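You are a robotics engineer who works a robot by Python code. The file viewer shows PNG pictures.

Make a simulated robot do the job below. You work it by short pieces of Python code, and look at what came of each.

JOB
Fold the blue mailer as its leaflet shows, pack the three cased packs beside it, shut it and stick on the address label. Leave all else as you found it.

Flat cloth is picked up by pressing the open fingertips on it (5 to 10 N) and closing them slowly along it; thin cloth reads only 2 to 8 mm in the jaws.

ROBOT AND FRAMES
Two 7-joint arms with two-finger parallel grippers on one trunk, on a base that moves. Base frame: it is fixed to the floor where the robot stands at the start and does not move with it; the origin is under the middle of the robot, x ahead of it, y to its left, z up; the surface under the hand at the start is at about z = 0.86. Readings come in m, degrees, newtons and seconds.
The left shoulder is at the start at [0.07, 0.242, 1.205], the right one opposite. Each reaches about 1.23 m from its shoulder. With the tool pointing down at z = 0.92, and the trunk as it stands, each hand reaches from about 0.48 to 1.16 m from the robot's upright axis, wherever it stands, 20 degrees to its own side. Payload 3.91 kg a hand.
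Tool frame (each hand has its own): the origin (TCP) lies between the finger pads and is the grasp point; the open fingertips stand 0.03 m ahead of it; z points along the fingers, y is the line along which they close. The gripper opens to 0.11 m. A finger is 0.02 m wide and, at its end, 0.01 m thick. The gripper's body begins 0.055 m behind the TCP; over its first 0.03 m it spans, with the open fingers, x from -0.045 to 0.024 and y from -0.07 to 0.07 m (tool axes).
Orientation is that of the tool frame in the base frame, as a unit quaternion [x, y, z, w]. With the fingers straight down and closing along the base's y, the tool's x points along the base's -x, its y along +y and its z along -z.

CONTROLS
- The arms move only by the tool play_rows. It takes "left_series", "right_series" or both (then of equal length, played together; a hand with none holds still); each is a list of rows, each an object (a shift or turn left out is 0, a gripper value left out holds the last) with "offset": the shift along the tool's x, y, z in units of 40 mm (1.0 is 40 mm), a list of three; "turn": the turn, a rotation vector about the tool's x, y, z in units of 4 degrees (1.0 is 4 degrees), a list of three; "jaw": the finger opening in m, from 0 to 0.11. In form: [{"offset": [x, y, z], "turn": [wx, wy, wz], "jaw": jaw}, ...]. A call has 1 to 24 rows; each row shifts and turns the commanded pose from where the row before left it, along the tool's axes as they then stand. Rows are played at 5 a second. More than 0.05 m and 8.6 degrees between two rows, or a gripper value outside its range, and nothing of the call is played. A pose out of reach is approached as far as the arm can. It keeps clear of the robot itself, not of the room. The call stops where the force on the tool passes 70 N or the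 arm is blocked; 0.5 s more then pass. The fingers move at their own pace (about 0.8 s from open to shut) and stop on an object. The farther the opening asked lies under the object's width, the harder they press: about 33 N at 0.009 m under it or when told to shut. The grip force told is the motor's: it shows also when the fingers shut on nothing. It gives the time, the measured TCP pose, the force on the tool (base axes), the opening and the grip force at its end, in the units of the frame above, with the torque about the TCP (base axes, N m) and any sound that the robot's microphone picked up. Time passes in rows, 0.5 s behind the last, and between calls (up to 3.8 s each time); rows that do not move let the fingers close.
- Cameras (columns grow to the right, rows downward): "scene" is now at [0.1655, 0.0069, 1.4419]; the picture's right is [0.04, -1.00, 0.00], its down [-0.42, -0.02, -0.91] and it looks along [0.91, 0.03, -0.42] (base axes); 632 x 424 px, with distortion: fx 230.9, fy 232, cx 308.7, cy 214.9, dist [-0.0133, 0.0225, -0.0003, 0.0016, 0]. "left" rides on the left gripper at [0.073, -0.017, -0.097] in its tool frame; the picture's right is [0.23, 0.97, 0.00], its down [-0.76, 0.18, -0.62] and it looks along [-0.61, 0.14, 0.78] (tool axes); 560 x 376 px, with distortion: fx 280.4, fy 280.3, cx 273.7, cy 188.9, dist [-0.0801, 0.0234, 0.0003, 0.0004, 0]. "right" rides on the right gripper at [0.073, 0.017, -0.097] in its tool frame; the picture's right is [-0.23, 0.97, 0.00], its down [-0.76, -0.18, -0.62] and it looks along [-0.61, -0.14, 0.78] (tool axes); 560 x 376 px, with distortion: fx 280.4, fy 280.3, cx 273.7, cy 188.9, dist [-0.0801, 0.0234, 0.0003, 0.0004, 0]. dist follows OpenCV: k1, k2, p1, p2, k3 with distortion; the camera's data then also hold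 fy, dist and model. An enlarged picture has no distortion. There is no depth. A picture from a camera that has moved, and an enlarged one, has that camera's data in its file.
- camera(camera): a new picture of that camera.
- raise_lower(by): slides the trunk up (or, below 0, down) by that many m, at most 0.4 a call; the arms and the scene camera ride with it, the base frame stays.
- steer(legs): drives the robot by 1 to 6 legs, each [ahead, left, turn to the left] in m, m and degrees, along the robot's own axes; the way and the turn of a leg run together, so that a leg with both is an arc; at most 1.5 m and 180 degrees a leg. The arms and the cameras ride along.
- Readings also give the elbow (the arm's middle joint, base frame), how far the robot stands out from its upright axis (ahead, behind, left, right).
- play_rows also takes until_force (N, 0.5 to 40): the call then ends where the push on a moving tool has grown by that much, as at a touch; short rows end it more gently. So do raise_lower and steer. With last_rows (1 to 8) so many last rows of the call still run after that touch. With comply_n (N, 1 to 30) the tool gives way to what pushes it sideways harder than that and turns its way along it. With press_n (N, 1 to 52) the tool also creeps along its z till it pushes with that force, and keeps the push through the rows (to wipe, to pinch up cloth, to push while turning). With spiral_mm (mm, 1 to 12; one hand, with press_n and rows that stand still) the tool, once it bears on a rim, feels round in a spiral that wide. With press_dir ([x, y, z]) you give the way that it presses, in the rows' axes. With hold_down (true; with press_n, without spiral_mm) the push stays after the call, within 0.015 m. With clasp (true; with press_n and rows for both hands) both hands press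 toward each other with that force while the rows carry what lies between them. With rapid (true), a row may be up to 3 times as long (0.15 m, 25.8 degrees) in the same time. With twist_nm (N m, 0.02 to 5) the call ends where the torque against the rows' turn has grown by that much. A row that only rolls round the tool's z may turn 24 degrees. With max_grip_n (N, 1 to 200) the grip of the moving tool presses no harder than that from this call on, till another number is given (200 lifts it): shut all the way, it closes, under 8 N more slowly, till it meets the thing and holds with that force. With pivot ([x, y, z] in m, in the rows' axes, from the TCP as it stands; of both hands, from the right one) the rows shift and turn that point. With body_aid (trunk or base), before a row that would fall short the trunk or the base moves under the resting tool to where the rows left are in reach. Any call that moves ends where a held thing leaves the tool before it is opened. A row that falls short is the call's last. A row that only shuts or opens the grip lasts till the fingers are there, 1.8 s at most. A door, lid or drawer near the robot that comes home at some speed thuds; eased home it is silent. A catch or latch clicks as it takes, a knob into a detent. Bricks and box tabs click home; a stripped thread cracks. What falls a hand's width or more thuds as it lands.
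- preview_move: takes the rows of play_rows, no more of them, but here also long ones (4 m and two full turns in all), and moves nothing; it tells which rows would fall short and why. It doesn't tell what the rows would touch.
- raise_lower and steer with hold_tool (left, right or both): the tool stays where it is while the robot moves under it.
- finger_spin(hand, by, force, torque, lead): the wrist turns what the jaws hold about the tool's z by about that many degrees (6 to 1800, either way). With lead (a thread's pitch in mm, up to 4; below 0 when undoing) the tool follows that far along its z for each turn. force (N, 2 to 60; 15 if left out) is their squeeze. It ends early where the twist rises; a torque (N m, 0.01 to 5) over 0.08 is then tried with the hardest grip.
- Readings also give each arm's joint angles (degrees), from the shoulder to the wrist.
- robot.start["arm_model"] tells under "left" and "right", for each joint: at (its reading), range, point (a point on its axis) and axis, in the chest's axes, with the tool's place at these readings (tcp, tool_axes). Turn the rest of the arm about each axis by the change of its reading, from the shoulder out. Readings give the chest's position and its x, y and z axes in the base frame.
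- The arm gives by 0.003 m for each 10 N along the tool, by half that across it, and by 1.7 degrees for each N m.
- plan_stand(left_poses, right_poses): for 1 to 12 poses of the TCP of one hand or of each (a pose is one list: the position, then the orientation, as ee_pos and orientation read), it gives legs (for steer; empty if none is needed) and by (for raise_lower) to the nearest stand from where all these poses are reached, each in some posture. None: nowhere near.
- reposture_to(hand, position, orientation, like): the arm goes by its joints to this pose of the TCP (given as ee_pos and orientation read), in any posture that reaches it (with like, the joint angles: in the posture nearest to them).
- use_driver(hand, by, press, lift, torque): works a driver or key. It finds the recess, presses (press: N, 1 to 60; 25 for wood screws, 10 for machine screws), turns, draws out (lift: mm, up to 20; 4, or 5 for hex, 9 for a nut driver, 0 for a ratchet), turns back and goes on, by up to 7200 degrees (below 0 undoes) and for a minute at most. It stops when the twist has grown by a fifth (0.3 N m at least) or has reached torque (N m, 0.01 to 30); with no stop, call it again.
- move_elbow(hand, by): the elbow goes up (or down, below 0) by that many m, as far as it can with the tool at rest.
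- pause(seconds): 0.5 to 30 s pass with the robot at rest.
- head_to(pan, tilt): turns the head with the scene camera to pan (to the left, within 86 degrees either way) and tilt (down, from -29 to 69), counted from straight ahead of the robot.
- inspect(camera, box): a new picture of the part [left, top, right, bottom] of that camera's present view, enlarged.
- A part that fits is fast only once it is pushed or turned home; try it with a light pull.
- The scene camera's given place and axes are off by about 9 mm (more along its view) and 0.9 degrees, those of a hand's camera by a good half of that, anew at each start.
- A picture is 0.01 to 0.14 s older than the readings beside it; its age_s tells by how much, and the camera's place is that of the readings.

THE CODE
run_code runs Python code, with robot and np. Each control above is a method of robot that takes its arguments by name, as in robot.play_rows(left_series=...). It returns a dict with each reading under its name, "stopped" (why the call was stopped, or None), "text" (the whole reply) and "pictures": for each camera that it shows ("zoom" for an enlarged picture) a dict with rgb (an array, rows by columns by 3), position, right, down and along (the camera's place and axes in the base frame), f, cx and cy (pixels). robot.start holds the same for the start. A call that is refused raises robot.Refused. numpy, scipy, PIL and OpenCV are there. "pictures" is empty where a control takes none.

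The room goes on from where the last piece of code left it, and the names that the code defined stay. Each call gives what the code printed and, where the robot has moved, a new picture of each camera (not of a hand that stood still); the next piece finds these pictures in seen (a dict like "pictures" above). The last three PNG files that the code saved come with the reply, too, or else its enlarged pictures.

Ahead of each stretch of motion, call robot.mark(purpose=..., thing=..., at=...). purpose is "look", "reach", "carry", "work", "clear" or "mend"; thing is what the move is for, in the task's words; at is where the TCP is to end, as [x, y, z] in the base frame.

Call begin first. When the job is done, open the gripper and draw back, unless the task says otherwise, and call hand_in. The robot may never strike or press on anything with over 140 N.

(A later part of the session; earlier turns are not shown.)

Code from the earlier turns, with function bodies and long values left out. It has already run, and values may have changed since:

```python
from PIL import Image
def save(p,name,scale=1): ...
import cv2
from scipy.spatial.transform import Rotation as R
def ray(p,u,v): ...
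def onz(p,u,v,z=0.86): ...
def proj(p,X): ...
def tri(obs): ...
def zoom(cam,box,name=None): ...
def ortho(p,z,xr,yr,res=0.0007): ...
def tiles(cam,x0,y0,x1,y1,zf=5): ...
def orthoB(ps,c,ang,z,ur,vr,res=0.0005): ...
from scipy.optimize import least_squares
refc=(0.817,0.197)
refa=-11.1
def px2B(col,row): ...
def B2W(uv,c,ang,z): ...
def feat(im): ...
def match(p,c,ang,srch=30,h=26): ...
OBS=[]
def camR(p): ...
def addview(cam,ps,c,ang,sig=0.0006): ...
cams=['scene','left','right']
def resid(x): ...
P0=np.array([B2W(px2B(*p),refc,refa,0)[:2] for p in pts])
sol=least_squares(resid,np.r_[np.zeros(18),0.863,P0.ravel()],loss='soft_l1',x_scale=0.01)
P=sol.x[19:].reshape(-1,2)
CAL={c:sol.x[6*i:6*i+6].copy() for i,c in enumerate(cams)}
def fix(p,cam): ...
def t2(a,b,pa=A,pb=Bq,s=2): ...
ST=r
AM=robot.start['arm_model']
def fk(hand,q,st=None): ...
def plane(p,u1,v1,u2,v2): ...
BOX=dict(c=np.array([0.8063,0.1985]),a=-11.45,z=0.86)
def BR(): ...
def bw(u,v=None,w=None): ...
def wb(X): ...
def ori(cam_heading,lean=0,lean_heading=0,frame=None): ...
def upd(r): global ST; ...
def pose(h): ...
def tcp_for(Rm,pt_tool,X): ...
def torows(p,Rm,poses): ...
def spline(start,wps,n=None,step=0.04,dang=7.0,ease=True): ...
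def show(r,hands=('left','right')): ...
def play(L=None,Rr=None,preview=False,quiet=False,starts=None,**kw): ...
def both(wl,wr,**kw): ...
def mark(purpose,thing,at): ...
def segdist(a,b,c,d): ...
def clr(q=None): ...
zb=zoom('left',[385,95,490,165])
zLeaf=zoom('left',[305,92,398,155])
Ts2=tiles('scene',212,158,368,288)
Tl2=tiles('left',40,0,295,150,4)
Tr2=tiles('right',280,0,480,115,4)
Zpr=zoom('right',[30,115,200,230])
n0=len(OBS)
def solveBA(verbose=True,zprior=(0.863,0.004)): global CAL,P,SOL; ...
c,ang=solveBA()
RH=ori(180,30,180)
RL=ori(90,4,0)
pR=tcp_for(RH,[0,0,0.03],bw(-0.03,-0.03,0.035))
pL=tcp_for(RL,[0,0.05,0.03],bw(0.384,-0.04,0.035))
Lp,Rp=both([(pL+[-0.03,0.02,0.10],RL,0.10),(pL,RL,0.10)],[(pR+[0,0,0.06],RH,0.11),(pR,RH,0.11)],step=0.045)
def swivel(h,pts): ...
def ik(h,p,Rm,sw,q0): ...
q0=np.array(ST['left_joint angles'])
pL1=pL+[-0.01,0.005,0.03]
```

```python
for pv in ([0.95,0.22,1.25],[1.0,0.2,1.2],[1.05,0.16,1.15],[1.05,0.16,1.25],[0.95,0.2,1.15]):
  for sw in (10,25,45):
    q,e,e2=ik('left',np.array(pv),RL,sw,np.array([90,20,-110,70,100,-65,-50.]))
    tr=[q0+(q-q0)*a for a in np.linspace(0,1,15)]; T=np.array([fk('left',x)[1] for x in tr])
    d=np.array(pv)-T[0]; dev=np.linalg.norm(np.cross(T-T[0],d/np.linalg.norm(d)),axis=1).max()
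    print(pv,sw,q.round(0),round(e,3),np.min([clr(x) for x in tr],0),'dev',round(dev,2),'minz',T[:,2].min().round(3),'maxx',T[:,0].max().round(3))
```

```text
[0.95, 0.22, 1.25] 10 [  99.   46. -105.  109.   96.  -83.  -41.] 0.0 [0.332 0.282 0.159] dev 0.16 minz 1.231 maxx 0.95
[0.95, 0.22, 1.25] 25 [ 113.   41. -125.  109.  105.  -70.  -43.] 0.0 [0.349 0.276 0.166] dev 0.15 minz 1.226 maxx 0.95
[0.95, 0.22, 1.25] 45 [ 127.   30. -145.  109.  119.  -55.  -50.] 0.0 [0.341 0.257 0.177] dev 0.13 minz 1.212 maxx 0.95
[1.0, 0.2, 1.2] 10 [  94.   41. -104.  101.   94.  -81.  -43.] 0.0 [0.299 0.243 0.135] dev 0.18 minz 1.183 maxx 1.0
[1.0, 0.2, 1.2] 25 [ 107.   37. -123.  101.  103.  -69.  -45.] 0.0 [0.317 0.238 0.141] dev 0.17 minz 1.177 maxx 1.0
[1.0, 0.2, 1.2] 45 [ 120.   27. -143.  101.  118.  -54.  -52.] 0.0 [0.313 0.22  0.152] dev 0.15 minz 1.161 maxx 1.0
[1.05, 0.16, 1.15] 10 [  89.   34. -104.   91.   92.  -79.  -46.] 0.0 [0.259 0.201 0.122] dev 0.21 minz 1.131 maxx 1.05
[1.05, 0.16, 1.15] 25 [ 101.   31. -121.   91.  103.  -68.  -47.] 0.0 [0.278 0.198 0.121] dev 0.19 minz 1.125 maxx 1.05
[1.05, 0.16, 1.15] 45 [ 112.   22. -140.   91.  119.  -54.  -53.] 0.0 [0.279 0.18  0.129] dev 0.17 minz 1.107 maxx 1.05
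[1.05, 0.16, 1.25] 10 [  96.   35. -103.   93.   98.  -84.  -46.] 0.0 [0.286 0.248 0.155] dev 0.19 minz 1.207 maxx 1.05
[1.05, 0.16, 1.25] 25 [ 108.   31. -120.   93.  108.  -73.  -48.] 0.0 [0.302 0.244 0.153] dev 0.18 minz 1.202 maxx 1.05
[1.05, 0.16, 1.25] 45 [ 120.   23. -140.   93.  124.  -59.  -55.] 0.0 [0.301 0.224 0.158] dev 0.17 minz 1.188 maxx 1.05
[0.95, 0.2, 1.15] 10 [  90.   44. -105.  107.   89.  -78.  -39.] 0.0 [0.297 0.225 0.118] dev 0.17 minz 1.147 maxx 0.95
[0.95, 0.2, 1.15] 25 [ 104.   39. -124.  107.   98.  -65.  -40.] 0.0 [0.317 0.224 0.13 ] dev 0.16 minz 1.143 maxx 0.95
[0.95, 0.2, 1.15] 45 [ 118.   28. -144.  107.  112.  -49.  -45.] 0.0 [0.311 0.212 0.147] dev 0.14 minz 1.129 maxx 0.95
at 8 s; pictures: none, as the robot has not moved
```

```python
pR=tcp_for(RH,[0,0,0.03],bw(-0.03,-0.03,0.022))
Rp=spline(pose('right'),[(pR+[0.01,-0.01,0.07],RH,0.11),(pR,RH,0.11)],step=0.045)
r=play(None,Rp,preview=True)
if 'every row' in r['text']:
    mark('reach','floor of the blue mailer (to hold it down)',pR)
    r=play(None,Rp)
```

```text
preview 14 every row is in reach
t 12.1 stopped: None
  left TCP(box) [-0.0718  0.2437  0.573 ] z [-0.0016 -0.0024 -1.    ] F(box) [-0.5  0.1 -0.8] gap 0.1098 grip 0.0 q [-8.1, 120.4, 12.3, 127.2, 115.9, -74.3, 39.2] elb [0.3731, 0.7255, 1.75]
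  right TCP(box) [-0.0446 -0.0306  0.0483] z [ 0.4993 -0.0018 -0.8664] F(box) [-0.1 -0.8  0.8] gap 0.1099 grip 0.0 q [71.7, 4.9, -120.5, 107.6, -143.7, 86.2, -48.9] elb [0.8079, -0.2361, 1.2885]
  > right joints allow a turn about the tool's z of: [240.0, -150.0]
at 12 s; pictures: scene, right
```

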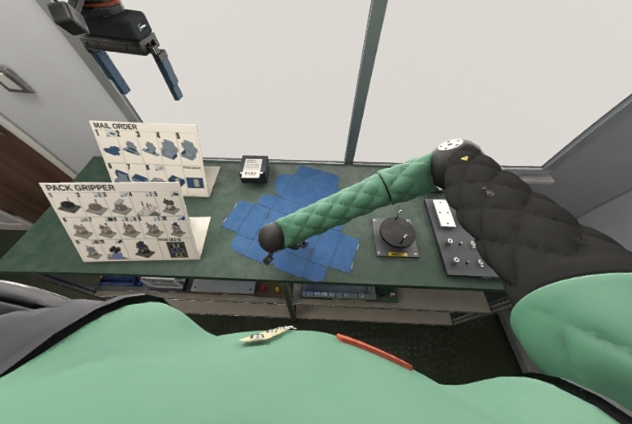

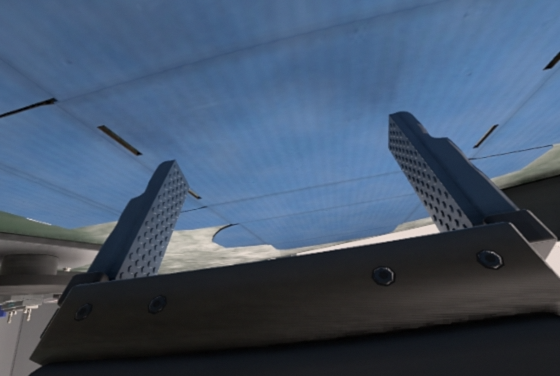

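```python
Prh=seen['right']
def line(h,d,n,Rm=None,jaw=None):
    p,R0=pose(h); Rm=R0 if Rm is None else Rm
    return [(p+np.array(d)*(i+1)/n,R0@R.from_rotvec(R.from_matrix(R0.T@Rm).as_rotvec()*(i+1)/n).as_matrix(),jaw) for i in range(n)]
def toolvec(h,d): 
    v=pose(h)[1].T@np.array(d,float); return [float(x) for x in v/np.linalg.norm(v)]
mark('work','hold down the blue mailer',pose('right')[0]+[0,0,-0.015])
r=play(None,line('right',[0,0,-0.024],6),until_force=4)
p,Rm=pose('right'); print('lowest corner',wb(p+Rm@[0.01,0,0.03]))
r=upd(robot.play_rows(right_series=[{'offset':[0,0,0]}]*3,press_n=18,press_dir=toolvec('right',[0,0,-1]),hold_down=True)); show(r)
p,Rm=pose('right'); print('lowest corner',wb(p+Rm@[0.01,0,0.03]))
```

```text
t 13.8 stopped: stopped in row 6 (right hand): the force on the tool changed by as much as was asked; the commanded pose now lies on the row's line, as far along as the tool got
  left TCP(box) [-0.0703  0.2448  0.573 ] z [-0.0016 -0.0024 -1.    ] F(box) [ 0.7 -0.6  0.4] gap 0.1098 grip 0.1 q [-8.1, 120.4, 12.3, 127.2, 115.9, -74.3, 39.2] elb [0.3731, 0.7255, 1.75]
  right TCP(box) [-0.0445 -0.0305  0.0346] z [ 0.4993 -0.0018 -0.8664] F(box) [ 0.7 -0.3 -0.3] gap 0.1099 grip 0.1 q [70.9, 4.6, -121.1, 106.4, -144.5, 85.4, -48.7] elb [0.8033, -0.2343, 1.2812]
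  > right joints allow a turn about the tool's z of: [240.0, -150.0]
  > stopped in row 6 (right hand): the force on the tool changed by as much as was asked; the commanded pose now lies on the row's line, as far along as the tool got
lowest corner [-0.0381 -0.0306  0.0036]
t 14.7 stopped: None
  left TCP(box) [-0.0715  0.2457  0.5731] z [-0.0016 -0.0024 -1.    ] F(box) [-0.1 -0.   0.6] gap 0.1098 grip 0.1 q [-8.4, 120.4, 12.3, 127.0, 115.8, -74.2, 39.1] elb [0.3743, 0.7271, 1.7515]
  right TCP(box) [-0.0448 -0.0305  0.0344] z [ 0.5046  0.0006 -0.8634] F(box) [ 1.2 -3.2 19.1] gap 0.1095 grip 0.0 q [70.8, 4.5, -121.3, 106.1, -144.8, 85.4, -48.6] elb [0.8039, -0.2343, 1.2771]
  > right joints allow a turn about the tool's z of: [240.0, -140.0]
lowest corner [-0.0383 -0.0305  0.0035]
at 15 s; pictures: scene, right
```

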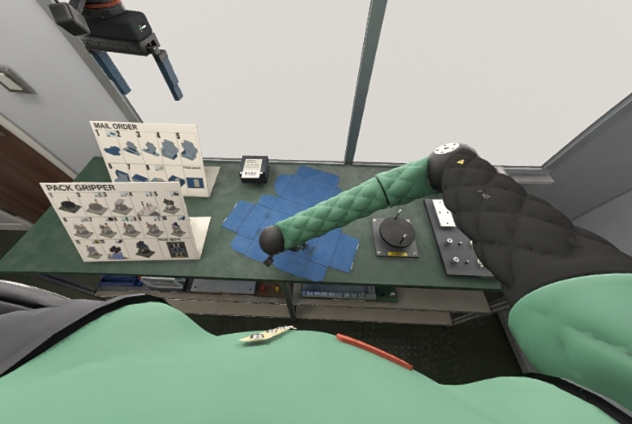

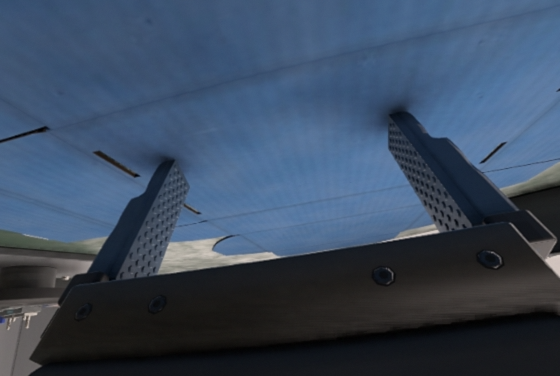

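```python
pL=tcp_for(RL,[0,0.05,0.03],bw(0.381,0.015,0.03))
pv=np.array([0.97,0.23,1.24])
q,e,e2=ik('left',pv,RL,25,np.array([110,40,-120,105,100,-70,-45.])); print(q.round(0),e)
mark('reach','far edge of the blue mailer (lid and back wall)',pL)
r=upd(robot.reposture_to(hand='left',position=pv.tolist(),orientation=R.from_matrix(RL).as_quat().tolist(),like=q.tolist())); show(r); print(clr())
Lp=spline(pose('left'),[(pL+[-0.02,0.01,0.09],RL,0.10),(pL,RL,0.10)],step=0.045)
r=play(Lp,None,preview=True)
if 'every row' in r['text']:
    r=play(Lp,None); print(clr())
```

```text
[ 112.   41. -124.  106.  104.  -70.  -45.] 1.561806239891439e-11
t 23.6 stopped: None
  left TCP(box) [0.1542 0.0628 0.3794] z [-0.0737 -0.0017 -0.9973] F(box) [-0.6 -0.2  0. ] gap 0.1098 grip 0.0 q [109.6, 43.2, -120.0, 107.7, 101.9, -73.1, -43.3] elb [0.6936, 0.6107, 1.5979]
  right TCP(box) [-0.0446 -0.0302  0.0344] z [ 0.5046  0.0006 -0.8634] F(box) [ 0.7 -2.6 17.4] gap 0.1095 grip 0.1 q [70.5, 4.4, -121.1, 106.2, -145.0, 85.8, -48.6] elb [0.8041, -0.2312, 1.274]
[np.float64(0.478), np.float64(0.416), np.float64(0.377)]
preview 10 every row is in reach
t 26.1 stopped: None
  left TCP(box) [0.3352 0.0175 0.064 ] z [-0.0706 -0.0044 -0.9975] F(box) [ 0.7 -0.6 -0.3] gap 0.1 grip 0.0 q [82.3, 19.7, -120.3, 64.8, 100.1, -60.2, -58.0] elb [0.8135, 0.4156, 1.3885]
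  right TCP(box) [-0.0446 -0.0302  0.0344] z [ 0.5025  0.001  -0.8646] F(box) [ 1.4 -3.1 17.8] gap 0.1095 grip 0.0 q [70.4, 4.3, -121.1, 106.1, -145.0, 86.0, -48.6] elb [0.8027, -0.2283, 1.2799]
  > left joints allow a turn about the tool's z of: [110.0, -240.0]
[np.float64(0.294), np.float64(0.289), np.float64(0.471)]
at 26 s; pictures: scene, left
```

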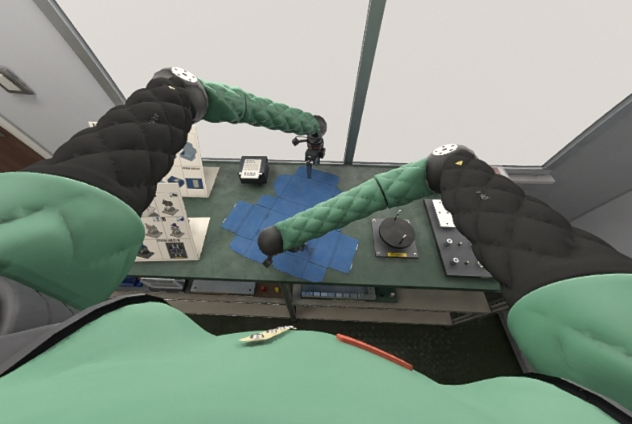

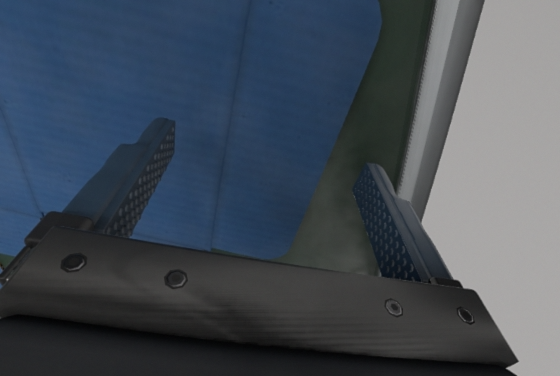

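```python
Pl=fix(seen['left'],'left')
def finger_pts(h,gap=None):
    p,Rm=pose(h); g=(ST[h+'_finger_gap'] if gap is None else gap)/2; out=[]
    for s in (1,-1):
        out.append([p+Rm@np.array(x) for x in ([0.01,s*g,0.0],[0.01,s*g,0.03],[-0.01,s*g,0.03],[-0.01,s*g,0.0])])
    return out
def overlay(p,polys,name,scale=2,cols=None):
    im=cv2.resize(p['rgb'],None,fx=scale,fy=scale,interpolation=cv2.INTER_CUBIC).copy()
    for k,pl in enumerate(polys):
        pl=np.array(pl); pl=np.concatenate([np.linspace(pl[i],pl[i+1],8) for i in range(len(pl)-1)])
        zc=(pl-p['position'])@p['along']; xy=np.c_[(pl-p['position'])@p['right'],(pl-p['position'])@p['down']]/np.maximum(zc,1e-6)[:,None]
        ok=(zc>0.02)&(np.linalg.norm(xy,axis=1)<1.8); uv=(proj(p,pl)+0.5)*scale-0.5
        for i in range(len(pl)-1):
            if ok[i] and ok[i+1] and np.abs(uv[i:i+2]).max()<5000: cv2.line(im,tuple(int(round(x*16)) for x in uv[i]),tuple(int(round(x*16)) for x in uv[i+1]),(cols[k] if cols else (255,255,0)),1,cv2.LINE_AA,4)
    save(im,name)
overlay(Pl,finger_pts('left')+[bw([[0.3725,0.09,0.0035],[0.3725,-0.09,0.0035]]),bw([[0.3055,0.11,0.0035],[0.3055,-0.11,0.0035]])],'a.png')
for uv in [(300,230),(345,105),(372,30),(213,245),(230,110),(242,15)]: print(wb(onz(Pl,*uv,0.8635)))
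```

```text
[ 0.3749 -0.063   0.0035]
[0.37   0.0422 0.0035]
[0.3684 0.0825 0.0035]
[ 0.3087 -0.1036  0.0035]
[0.3055 0.0214 0.0035]
[0.3037 0.0727 0.0035]
at 26 s; pictures: a.png
```

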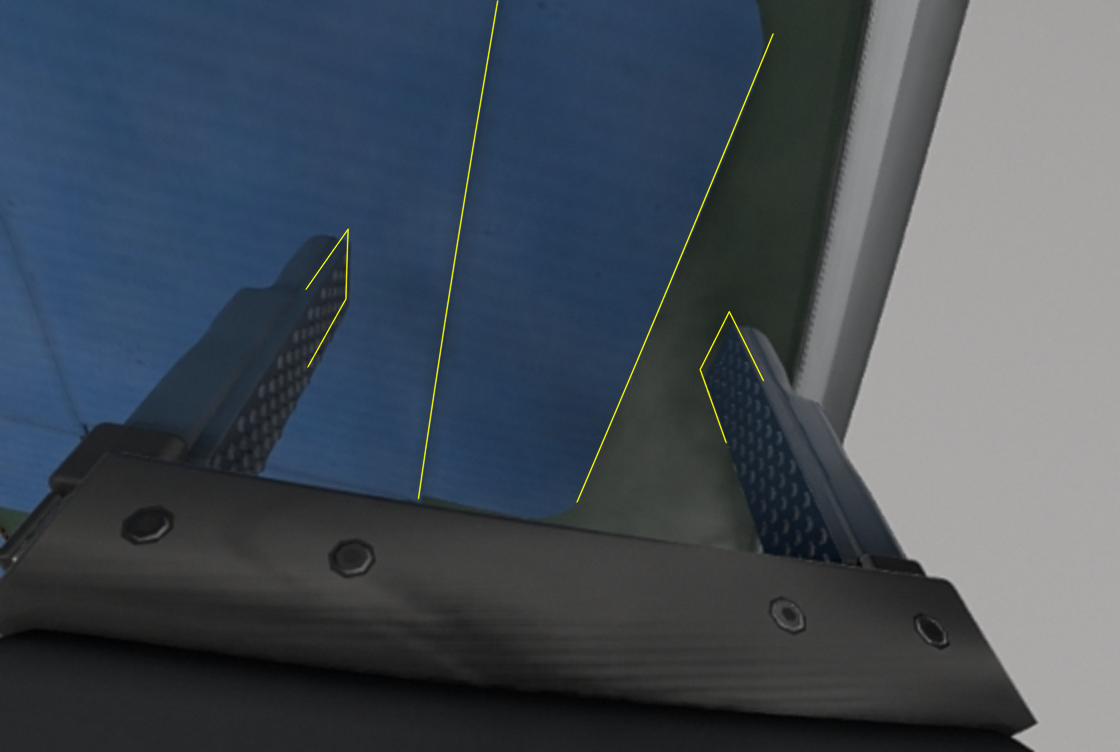

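```python
def tip(h,s=1,z=0.03):
    p,Rm=pose(h); return wb(p+Rm@np.array([0,s*ST[h+'_finger_gap']/2,z]))
t=tip('left'); print(t)
d=BR()@(np.array([0.3775,0.015,-0.003])-t)
mark('reach','far edge of the blue mailer',pose('left')[0]+d)
p,Rm=pose('left')
r=play([(p+d*0.55+BR()@[-0.0015,0,0],Rm,None)],None,quiet=True)
t=tip('left'); d=BR()@(np.array([0.3775,0.015,-0.003])-t)
r=play(line('left',d,5),None,until_force=3); print(tip('left'),tip('left',-1))
```

```text
[0.383  0.0175 0.0305]
t 28.4 stopped: stopped in row 5 (left hand): the force on the tool changed by as much as was asked; the commanded pose now lies on the row's line, as far along as the tool got
  left TCP(box) [0.3302 0.0158 0.0341] z [-0.0665 -0.0025 -0.9978] F(box) [ 0.5 -0.3  0.4] gap 0.1 grip 0.0 q [80.9, 18.8, -121.4, 63.4, 100.2, -58.4, -58.2] elb [0.8133, 0.4113, 1.3694]
  right TCP(box) [-0.0446 -0.0302  0.0344] z [ 0.5025  0.001  -0.8646] F(box) [-0.1 -2.1 18.1] gap 0.1095 grip 0.1 q [70.7, 4.3, -120.9, 106.4, -144.8, 86.2, -48.6] elb [0.8033, -0.2296, 1.2761]
  > left joints allow a turn about the tool's z of: [110.0, -240.0]
  > stopped in row 5 (left hand): the force on the tool changed by as much as was asked; the commanded pose now lies on the row's line, as far along as the tool got
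[0.3781 0.0157 0.0008] [0.2783 0.0157 0.0075]
at 28 s; pictures: scene, left
```

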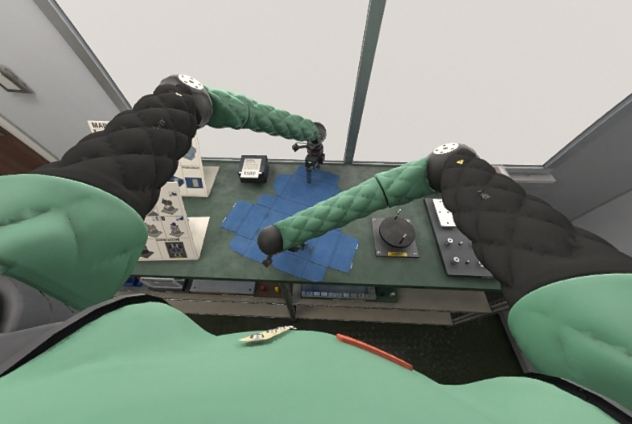

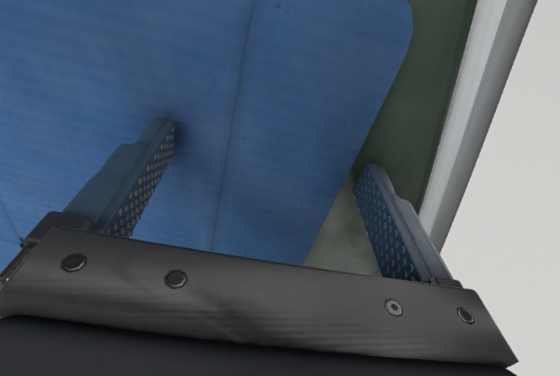

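```python
mark('work','lift the far flap of the blue mailer',pose('left')[0]+BR()@[-0.008,0,0])
r=play(line('left',BR()@[-0.011,0,0.0],5),None,until_force=3); print(tip('left'))
zz=zoom('left',[300,130,420,211],'a.png')
```

```text
t 29.9 stopped: stopped in row 5 (left hand): the force on the tool changed by as much as was asked; the commanded pose now lies on the row's line, as far along as the tool got
  left TCP(box) [0.3231 0.0158 0.0356] z [-0.0665 -0.0025 -0.9978] F(box) [ 3.1 -0.2 -0.4] gap 0.1005 grip 0.9 q [81.2, 19.6, -121.4, 65.1, 99.3, -58.1, -57.1] elb [0.8123, 0.4171, 1.3737]
  right TCP(box) [-0.0446 -0.0302  0.0344] z [ 0.5025  0.001  -0.8646] F(box) [ 0.2 -3.1 17.5] gap 0.1095 grip 0.1 q [70.7, 4.3, -120.9, 106.5, -144.8, 86.2, -48.6] elb [0.8033, -0.2296, 1.2761]
  > left joints allow a turn about the tool's z of: [110.0, -230.0]
  > stopped in row 5 (left hand): the force on the tool changed by as much as was asked; the commanded pose now lies on the row's line, as far along as the tool got
[0.3712 0.0158 0.0023]
at 30 s; pictures: scene, left, a.png
```

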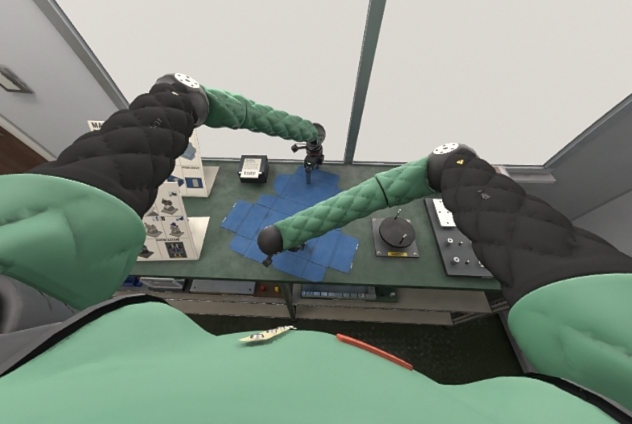

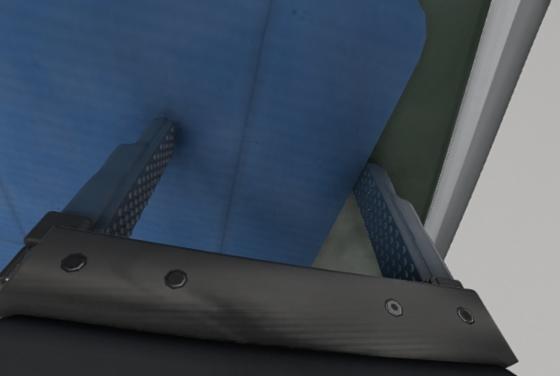

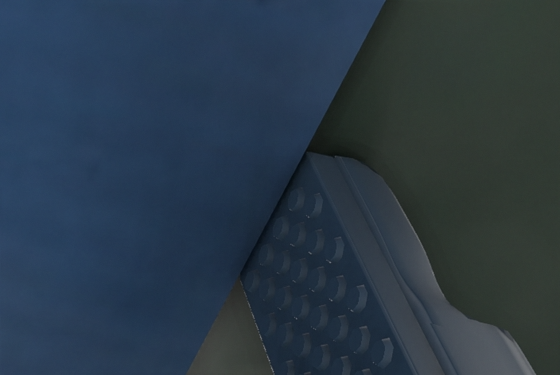

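```python
t0=tip('left'); cr=np.array([0.3045,t0[1],0.002]); rad=t0[0]-cr[0]
g=ST['left_finger_gap']/2
ps=[]
for th in (2,6,12,19,26,33,40,45):
    Rm=ori(90,4+th*0.15,0); T=cr+rad*np.array([np.cos(np.radians(th)),0,np.sin(np.radians(th))])+[0,0,t0[2]-cr[2]]
    ps.append((tcp_for(Rm,[0,g,0.03],bw(T)),Rm,None))
mark('work','fold up the far flap of the blue mailer',ps[-1][0])
r=play(ps,None,press_n=4,press_dir=[0,-1,0]); print(tip('left'),T)
zz=zoom('scene',[262,130,367,200],'a.png')
```

```text
t 32.0 stopped: None
  left TCP(box) [0.303  0.0159 0.0871] z [-0.1854 -0.0004 -0.9827] F(box) [-0.3  1.  -0.4] gap 0.0999 grip 0.1 q [84.0, 21.6, -119.4, 69.1, 102.6, -66.9, -57.3] elb [0.8081, 0.4353, 1.3993]
  right TCP(box) [-0.0446 -0.0302  0.0344] z [ 0.5025  0.001  -0.8646] F(box) [ 0.5 -3.1 18. ] gap 0.1095 grip 0.0 q [70.7, 4.3, -120.9, 106.5, -144.8, 86.2, -48.6] elb [0.8033, -0.2296, 1.2761]
  > left joints allow a turn about the tool's z of: [110.0, -240.0]
[0.3465 0.0159 0.0484] [0.3517 0.0158 0.0495]
at 32 s; pictures: scene, left, a.png
```

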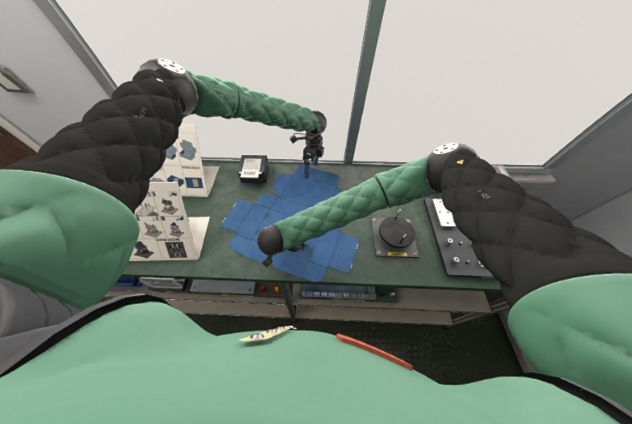

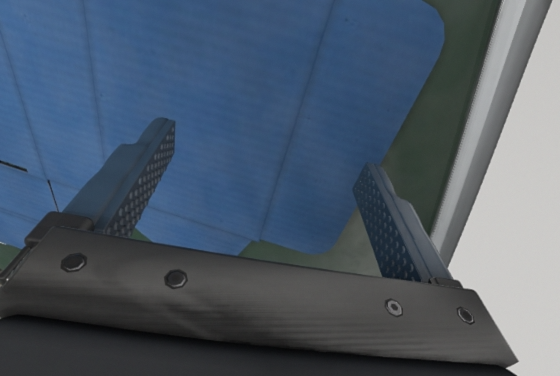

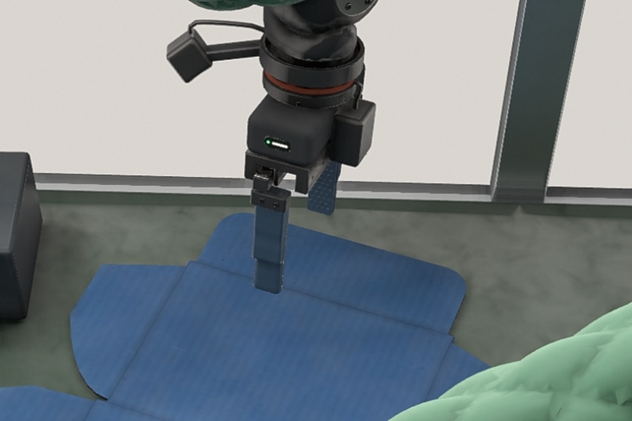

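```python
ZT=0.0035
def Hrot(p,ax,deg):
    M=np.eye(4); Rr=R.from_rotvec(np.array(ax,float)*np.radians(deg)).as_matrix(); M[:3,:3]=Rr; M[:3,3]=np.array(p)-Rr@np.array(p); return M
HZ=0.002
def model(A,z=ZT):
    g=lambda k:A.get(k,0.0); T={'base':np.eye(4)}; S={}
    S['base']=[(-0.08,-0.1205),(0.08,-0.1205),(0.08,0.1205),(-0.08,0.1205)]
    T['F']=Hrot([-0.0797,0,HZ],[0,1,0],g('F')); S['F']=[(-0.08,-0.118),(-0.1525,-0.118),(-0.1525,-0.011),(-0.142,0),(-0.1525,0.011),(-0.1525,0.118),(-0.08,0.118)]
    T['B']=Hrot([0.0797,0,HZ],[0,-1,0],g('B')); S['B']=[(0.08,-0.118),(0.1525,-0.118),(0.1525,0.118),(0.08,0.118)]
    T['lid']=T['B']@Hrot([0.1525,0,HZ],[0,-1,0],g('lid')); S['lid']=[(0.1525,-0.1095),(0.3065,-0.1095),(0.3065,0.1095),(0.1525,0.1095)]
    T['tuck']=T['lid']@Hrot([0.3065,0,HZ],[0,-1,0],g('tuck')); S['tuck']=[(0.3065,-0.105),(0.352,-0.105),(0.366,-0.099),(0.372,-0.085),(0.372,0.085),(0.366,0.099),(0.352,0.105),(0.3065,0.105)]
    for n,s in (('L',1),('R',-1)):
        T['eF'+n]=T['F']@Hrot([0,s*0.118,HZ],[s,0,0],g('eF'+n)); S['eF'+n]=[(-0.083,s*0.118),(-0.083,s*0.189),(-0.086,s*0.192),(-0.134,s*0.192),(-0.147,s*0.166),(-0.150,s*0.118)]
        T['eB'+n]=T['B']@Hrot([0,s*0.118,HZ],[s,0,0],g('eB'+n)); S['eB'+n]=[(-a,b) for a,b in S['eF'+n]]
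        T['d'+n]=T['lid']@Hrot([0,s*0.1095,HZ],[s,0,0],g('d'+n)); S['d'+n]=[(0.155,s*0.1095),(0.157,s*0.12),(0.172,s*0.141),(0.195,s*0.159),(0.22,s*0.1733),(0.2765,s*0.1733),(0.298,s*0.1095)]
        T['S'+n]=Hrot([0,s*0.1208,HZ],[s,0,0],g('S'+n)); S['S'+n]=[(-0.081,s*0.1208),(-0.081,s*0.1937),(0.081,s*0.1937),(0.081,s*0.1208)]
        T['t'+n]=T['S'+n]@Hrot([0,s*0.1937,HZ],[s,0,0],g('t'+n)); S['t'+n]=[(-0.0765,s*0.1937),(-0.0765,s*0.2002),(0.0765,s*0.2002),(0.0765,s*0.1937)]
        T['I'+n]=T['t'+n]@Hrot([0,s*0.2002,HZ],[s,0,0],g('I'+n)); S['I'+n]=[(-0.0765,s*0.2002),(-0.0735,s*0.271),(-0.057,s*0.271),(-0.055,s*0.275),(-0.029,s*0.275),(-0.027,s*0.271),(0.027,s*0.271),(0.029,s*0.275),(0.055,s*0.275),(0.057,s*0.271),(0.0735,s*0.271),(0.0765,s*0.2002)]
    out={}
    for k,pl in S.items():
        a=np.c_[np.array(pl+[pl[0]]),np.full(len(pl)+1,z),np.ones(len(pl)+1)]; out[k]=(a@T[k].T)[:,:3]
    return out,T
def mpt(A,k,u,v,z=ZT): return (model(A)[1][k]@np.array([u,v,z,1]))[:3]
def ov(p,A,name,scale=2,keys=None,extra=[]):
    m,_=model(A); overlay(p,[bw(v) for k,v in m.items() if keys is None or k in keys]+list(extra),name,scale)
ANG={}
ov(fix(zz,'scene'),ANG,'a.png'); ov(fix(seen['left'],'left'),ANG,'b.png')
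```

```text
at 32 s; pictures: a.png, b.png
```

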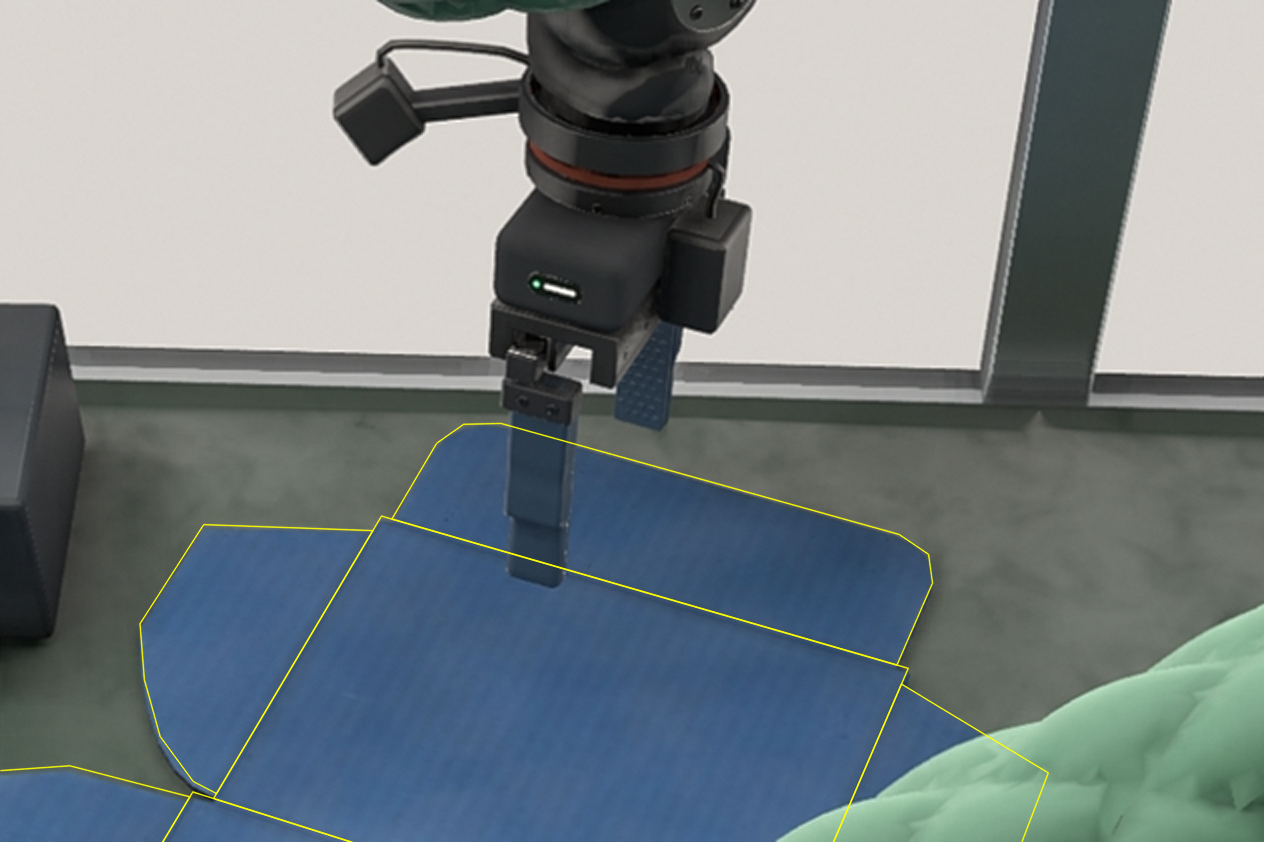

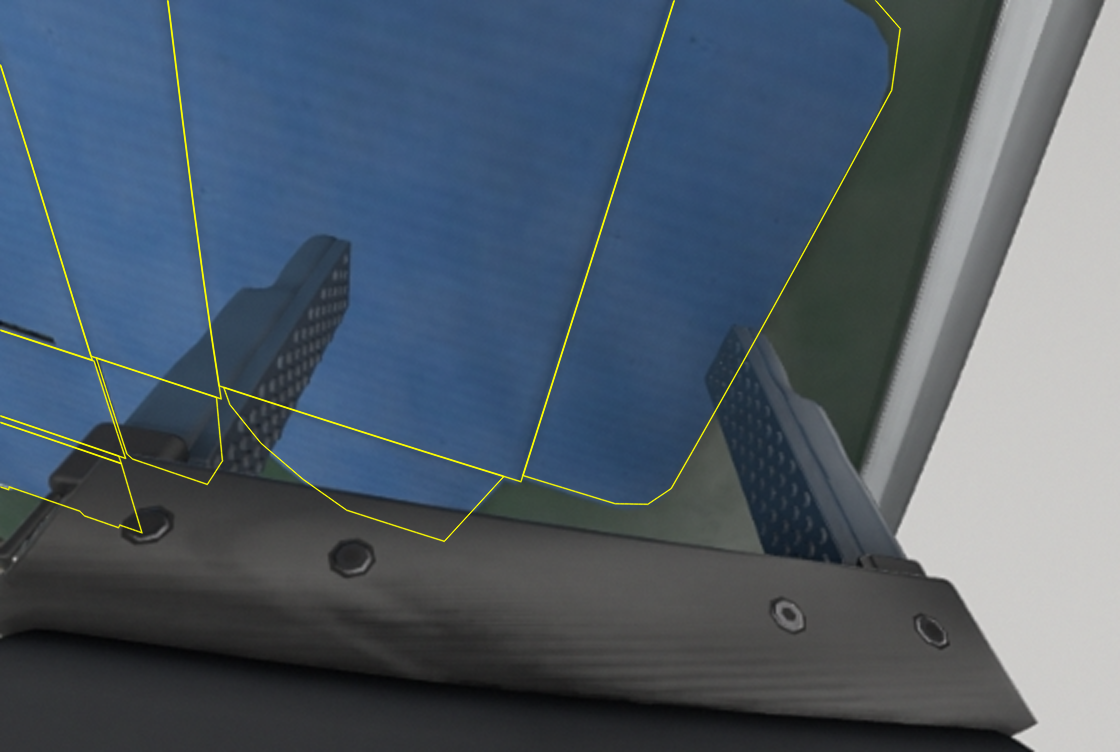

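```python
RL=ori(90,3.5,0)
pa=tcp_for(RL,[0,0.05,0.03],bw(0.375,0.015,0.010)); pb=tcp_for(RL,[0,0.05,0.03],bw(0.375,0.015,-0.003))
mark('mend','far edge of the blue mailer',pb)
r=play(spline(pose('left'),[(pa+BR()@[-0.004,0,0.012],RL,None),(pa,RL,None)],step=0.02),None,quiet=True); print(tip('left'))
t=tip('left'); d=BR()@(np.array([0.375,0.015,-0.003])-t)
r=play(line('left',d,4),None,until_force=3,quiet=True); print(tip('left'),r['stopped'])
r=upd(robot.play_rows(left_series=[{'jaw':0.075},{},{}],max_grip_n=3)); show(r); print(tip('left'))
```

```text
[0.3752 0.0143 0.01  ]
[0.3758 0.0166 0.0003] stopped in row 4 (left hand): the force on the tool changed by as much as was asked; the commanded pose now lies on the row's line, as far along as the tool got
t 40.4 stopped: None
  left TCP(box) [0.3289 0.0153 0.0354] z [-0.0559  0.0042 -0.9984] F(box) [6.5 0.3 0.3] gap 0.0871 grip 3.3 q [80.2, 19.7, -119.7, 64.4, 97.4, -58.8, -56.8] elb [0.8072, 0.4147, 1.3666]
  right TCP(box) [-0.0451 -0.0301  0.0344] z [ 0.5008  0.0003 -0.8655] F(box) [-1.2 -2.6 17.4] gap 0.1096 grip 0.1 q [70.6, 4.3, -120.9, 106.5, -144.8, 86.2, -48.6] elb [0.8033, -0.2296, 1.2761]
  > left joints allow a turn about the tool's z of: [110.0, -240.0]
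[0.3707 0.0156 0.003 ]
at 40 s; pictures: scene, left
```

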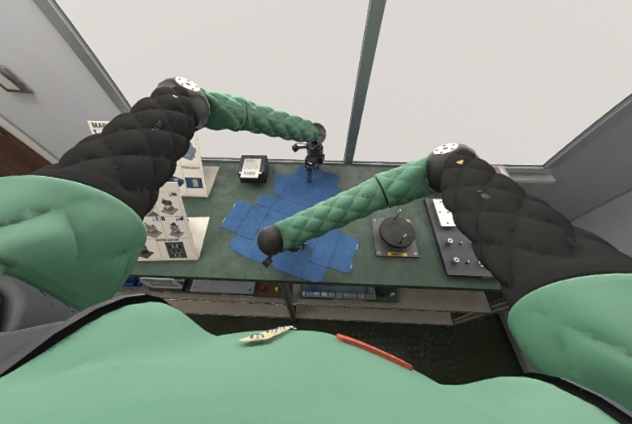

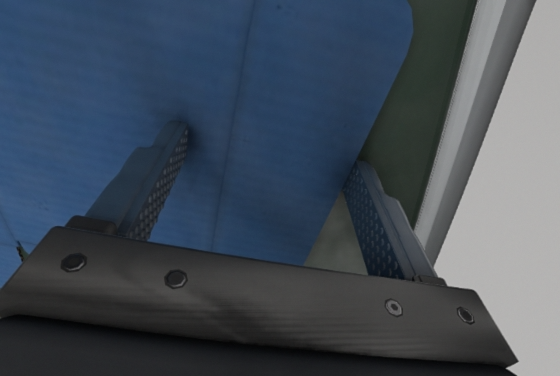

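```python
z0=zoom('left',[300,130,420,211],'a.png')
p,Rm=pose('left')
mark('work','fold up the far flap of the blue mailer',p+BR()@[-0.001,0,0.014])
r=play([(p+BR()@[0,0,0.003],Rm,None),(p+BR()@[-0.0005,0,0.008],Rm,None),(p+BR()@[-0.0012,0,0.014],Rm,None)],None); print(tip('left'))
z1=zoom('left',[300,130,420,211],'b.png')
ov(fix(robot.camera(camera='left')['pictures']['left'],'left'),dict(tuck=13),'c.png',extra=finger_pts('left'))
```

```text
t 43.4 stopped: None
  left TCP(box) [0.3286 0.0153 0.047 ] z [-0.0558  0.0042 -0.9984] F(box) [6.5 0.7 1.5] gap 0.0871 grip 3.5 q [81.2, 20.3, -119.3, 65.8, 97.1, -59.5, -56.2] elb [0.8073, 0.4249, 1.3768]
  right TCP(box) [-0.0452 -0.03    0.0344] z [ 0.5008  0.0003 -0.8655] F(box) [-1.  -2.9 18.1] gap 0.1096 grip 0.1 q [70.6, 4.3, -120.9, 106.5, -144.8, 86.2, -48.6] elb [0.8033, -0.2296, 1.2761]
  > left joints allow a turn about the tool's z of: [110.0, -230.0]
[0.3704 0.0155 0.0146]
at 44 s; pictures: scene, left, a.png, b.png, c.png
```

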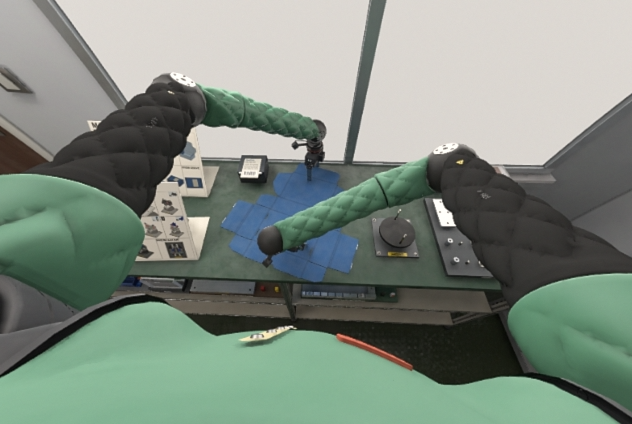

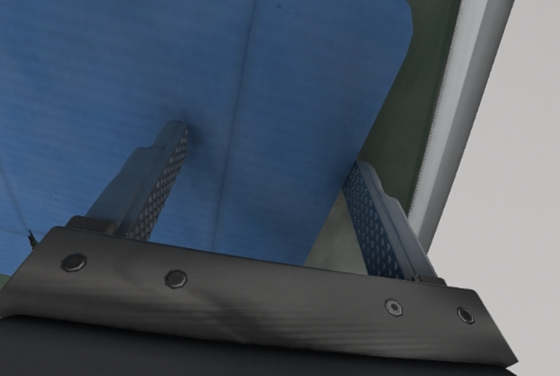

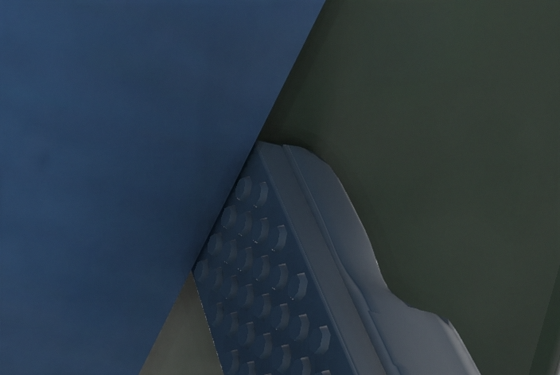

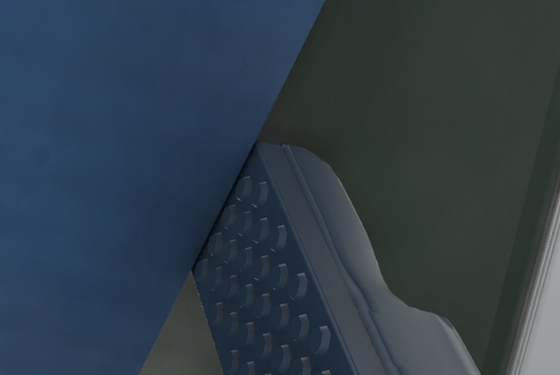

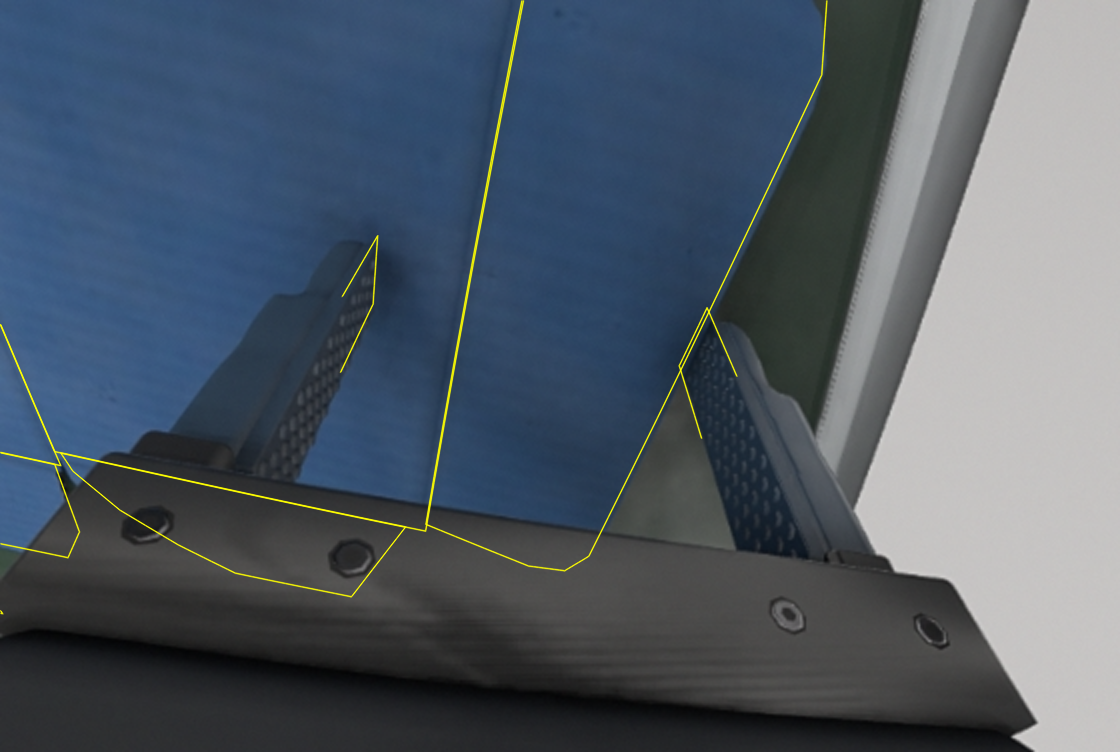

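```python
Pl=fix(robot.camera(camera='left')['pictures']['left'],'left')
ov(Pl,dict(B=2.4),'a.png')
zz=zoom('scene',[255,155,360,225]); ov(fix(zz,'scene'),dict(B=2.4),'b.png')
Pr=fix(zoom('right',[150,150,450,300]),'right'); ov(Pr,dict(B=2.4),'c.png')
```

```text
at 47 s; pictures: a.png, b.png, c.png
```

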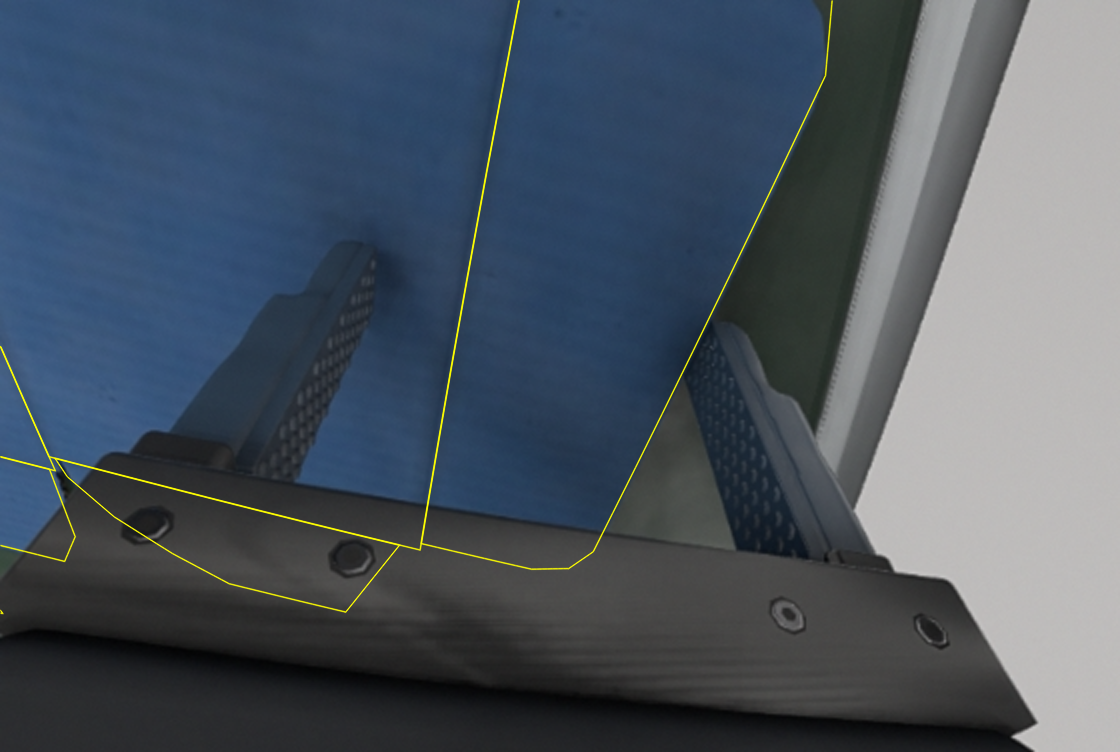

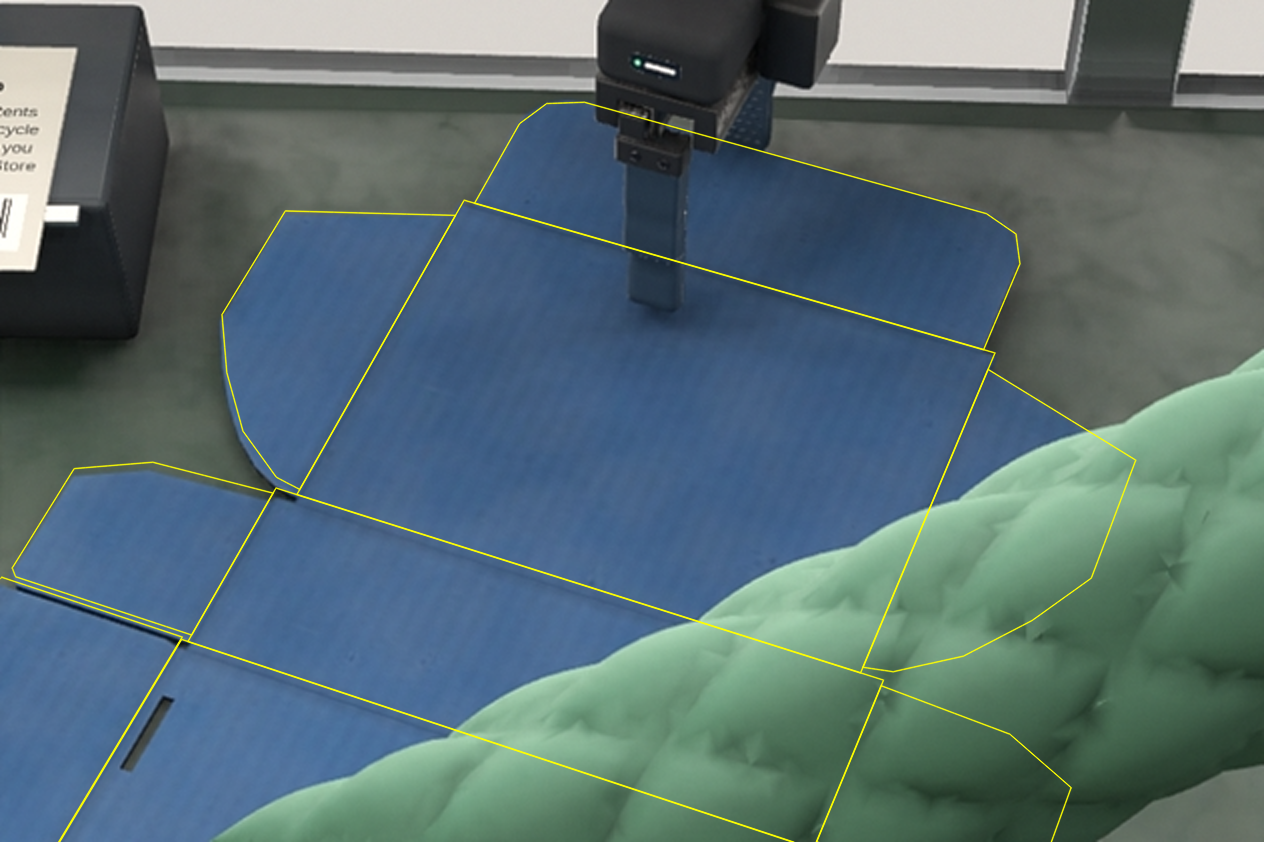

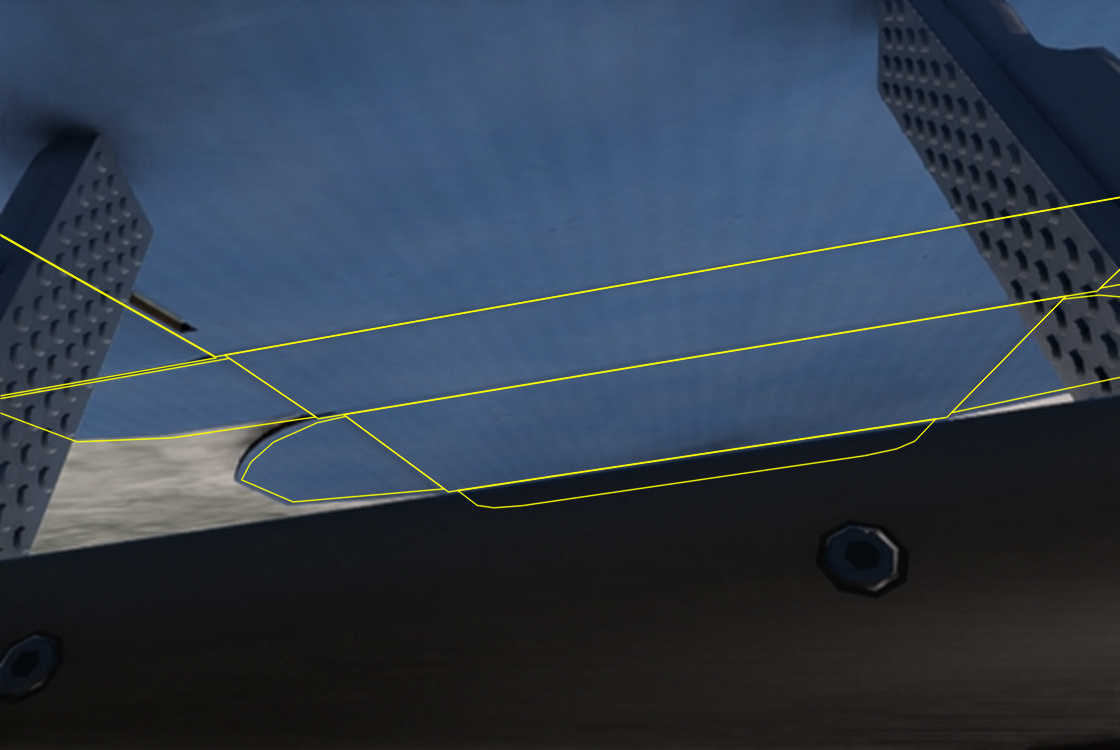

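```python
p,Rm=pose('left'); t0=tip('left'); cr=np.array([0.0797,t0[1],0.002]); d0=t0-cr; rad=np.hypot(d0[0],d0[2]); th0=np.degrees(np.arctan2(d0[2],d0[0])); g=ST['left_finger_gap']/2
ps=[]
for th in (4,7,11,16,21,26,31,35,38):
    Rm=ori(90,3.5+th*0.12,0); rr=rad-0.005*min(1,(th-th0)/25); T=cr+rr*np.array([np.cos(np.radians(th)),0,np.sin(np.radians(th))])
    ps.append((tcp_for(Rm,[0,g,0.03],bw(T)),Rm,0.068))
mark('work','fold up the back wall with the lid',ps[-1][0])
r=play(ps,None,max_grip_n=2); print(tip('left'),T)
zz=zoom('scene',[230,120,380,221],'a.png')
```

```text
t 49.7 stopped: None
  left TCP(box) [0.2654 0.0168 0.2162] z [-0.1489  0.0006 -0.9889] F(box) [-0.4  0.  -0.1] gap 0.0679 grip 0.3 q [93.8, 28.9, -118.4, 85.2, 101.7, -70.1, -49.7] elb [0.7869, 0.4938, 1.4851]
  right TCP(box) [-0.0447 -0.0302  0.0336] z [ 0.5008  0.0003 -0.8655] F(box) [-3.3 -1.1 17.7] gap 0.1096 grip 0.0 q [70.6, 4.4, -120.9, 106.4, -144.7, 86.0, -48.7] elb [0.8047, -0.2318, 1.2758]
  > left joints allow a turn about the tool's z of: [120.0, -230.0]
[0.2945 0.0168 0.1815] [0.3051 0.0155 0.1781]
at 50 s; pictures: scene, left, a.png
```

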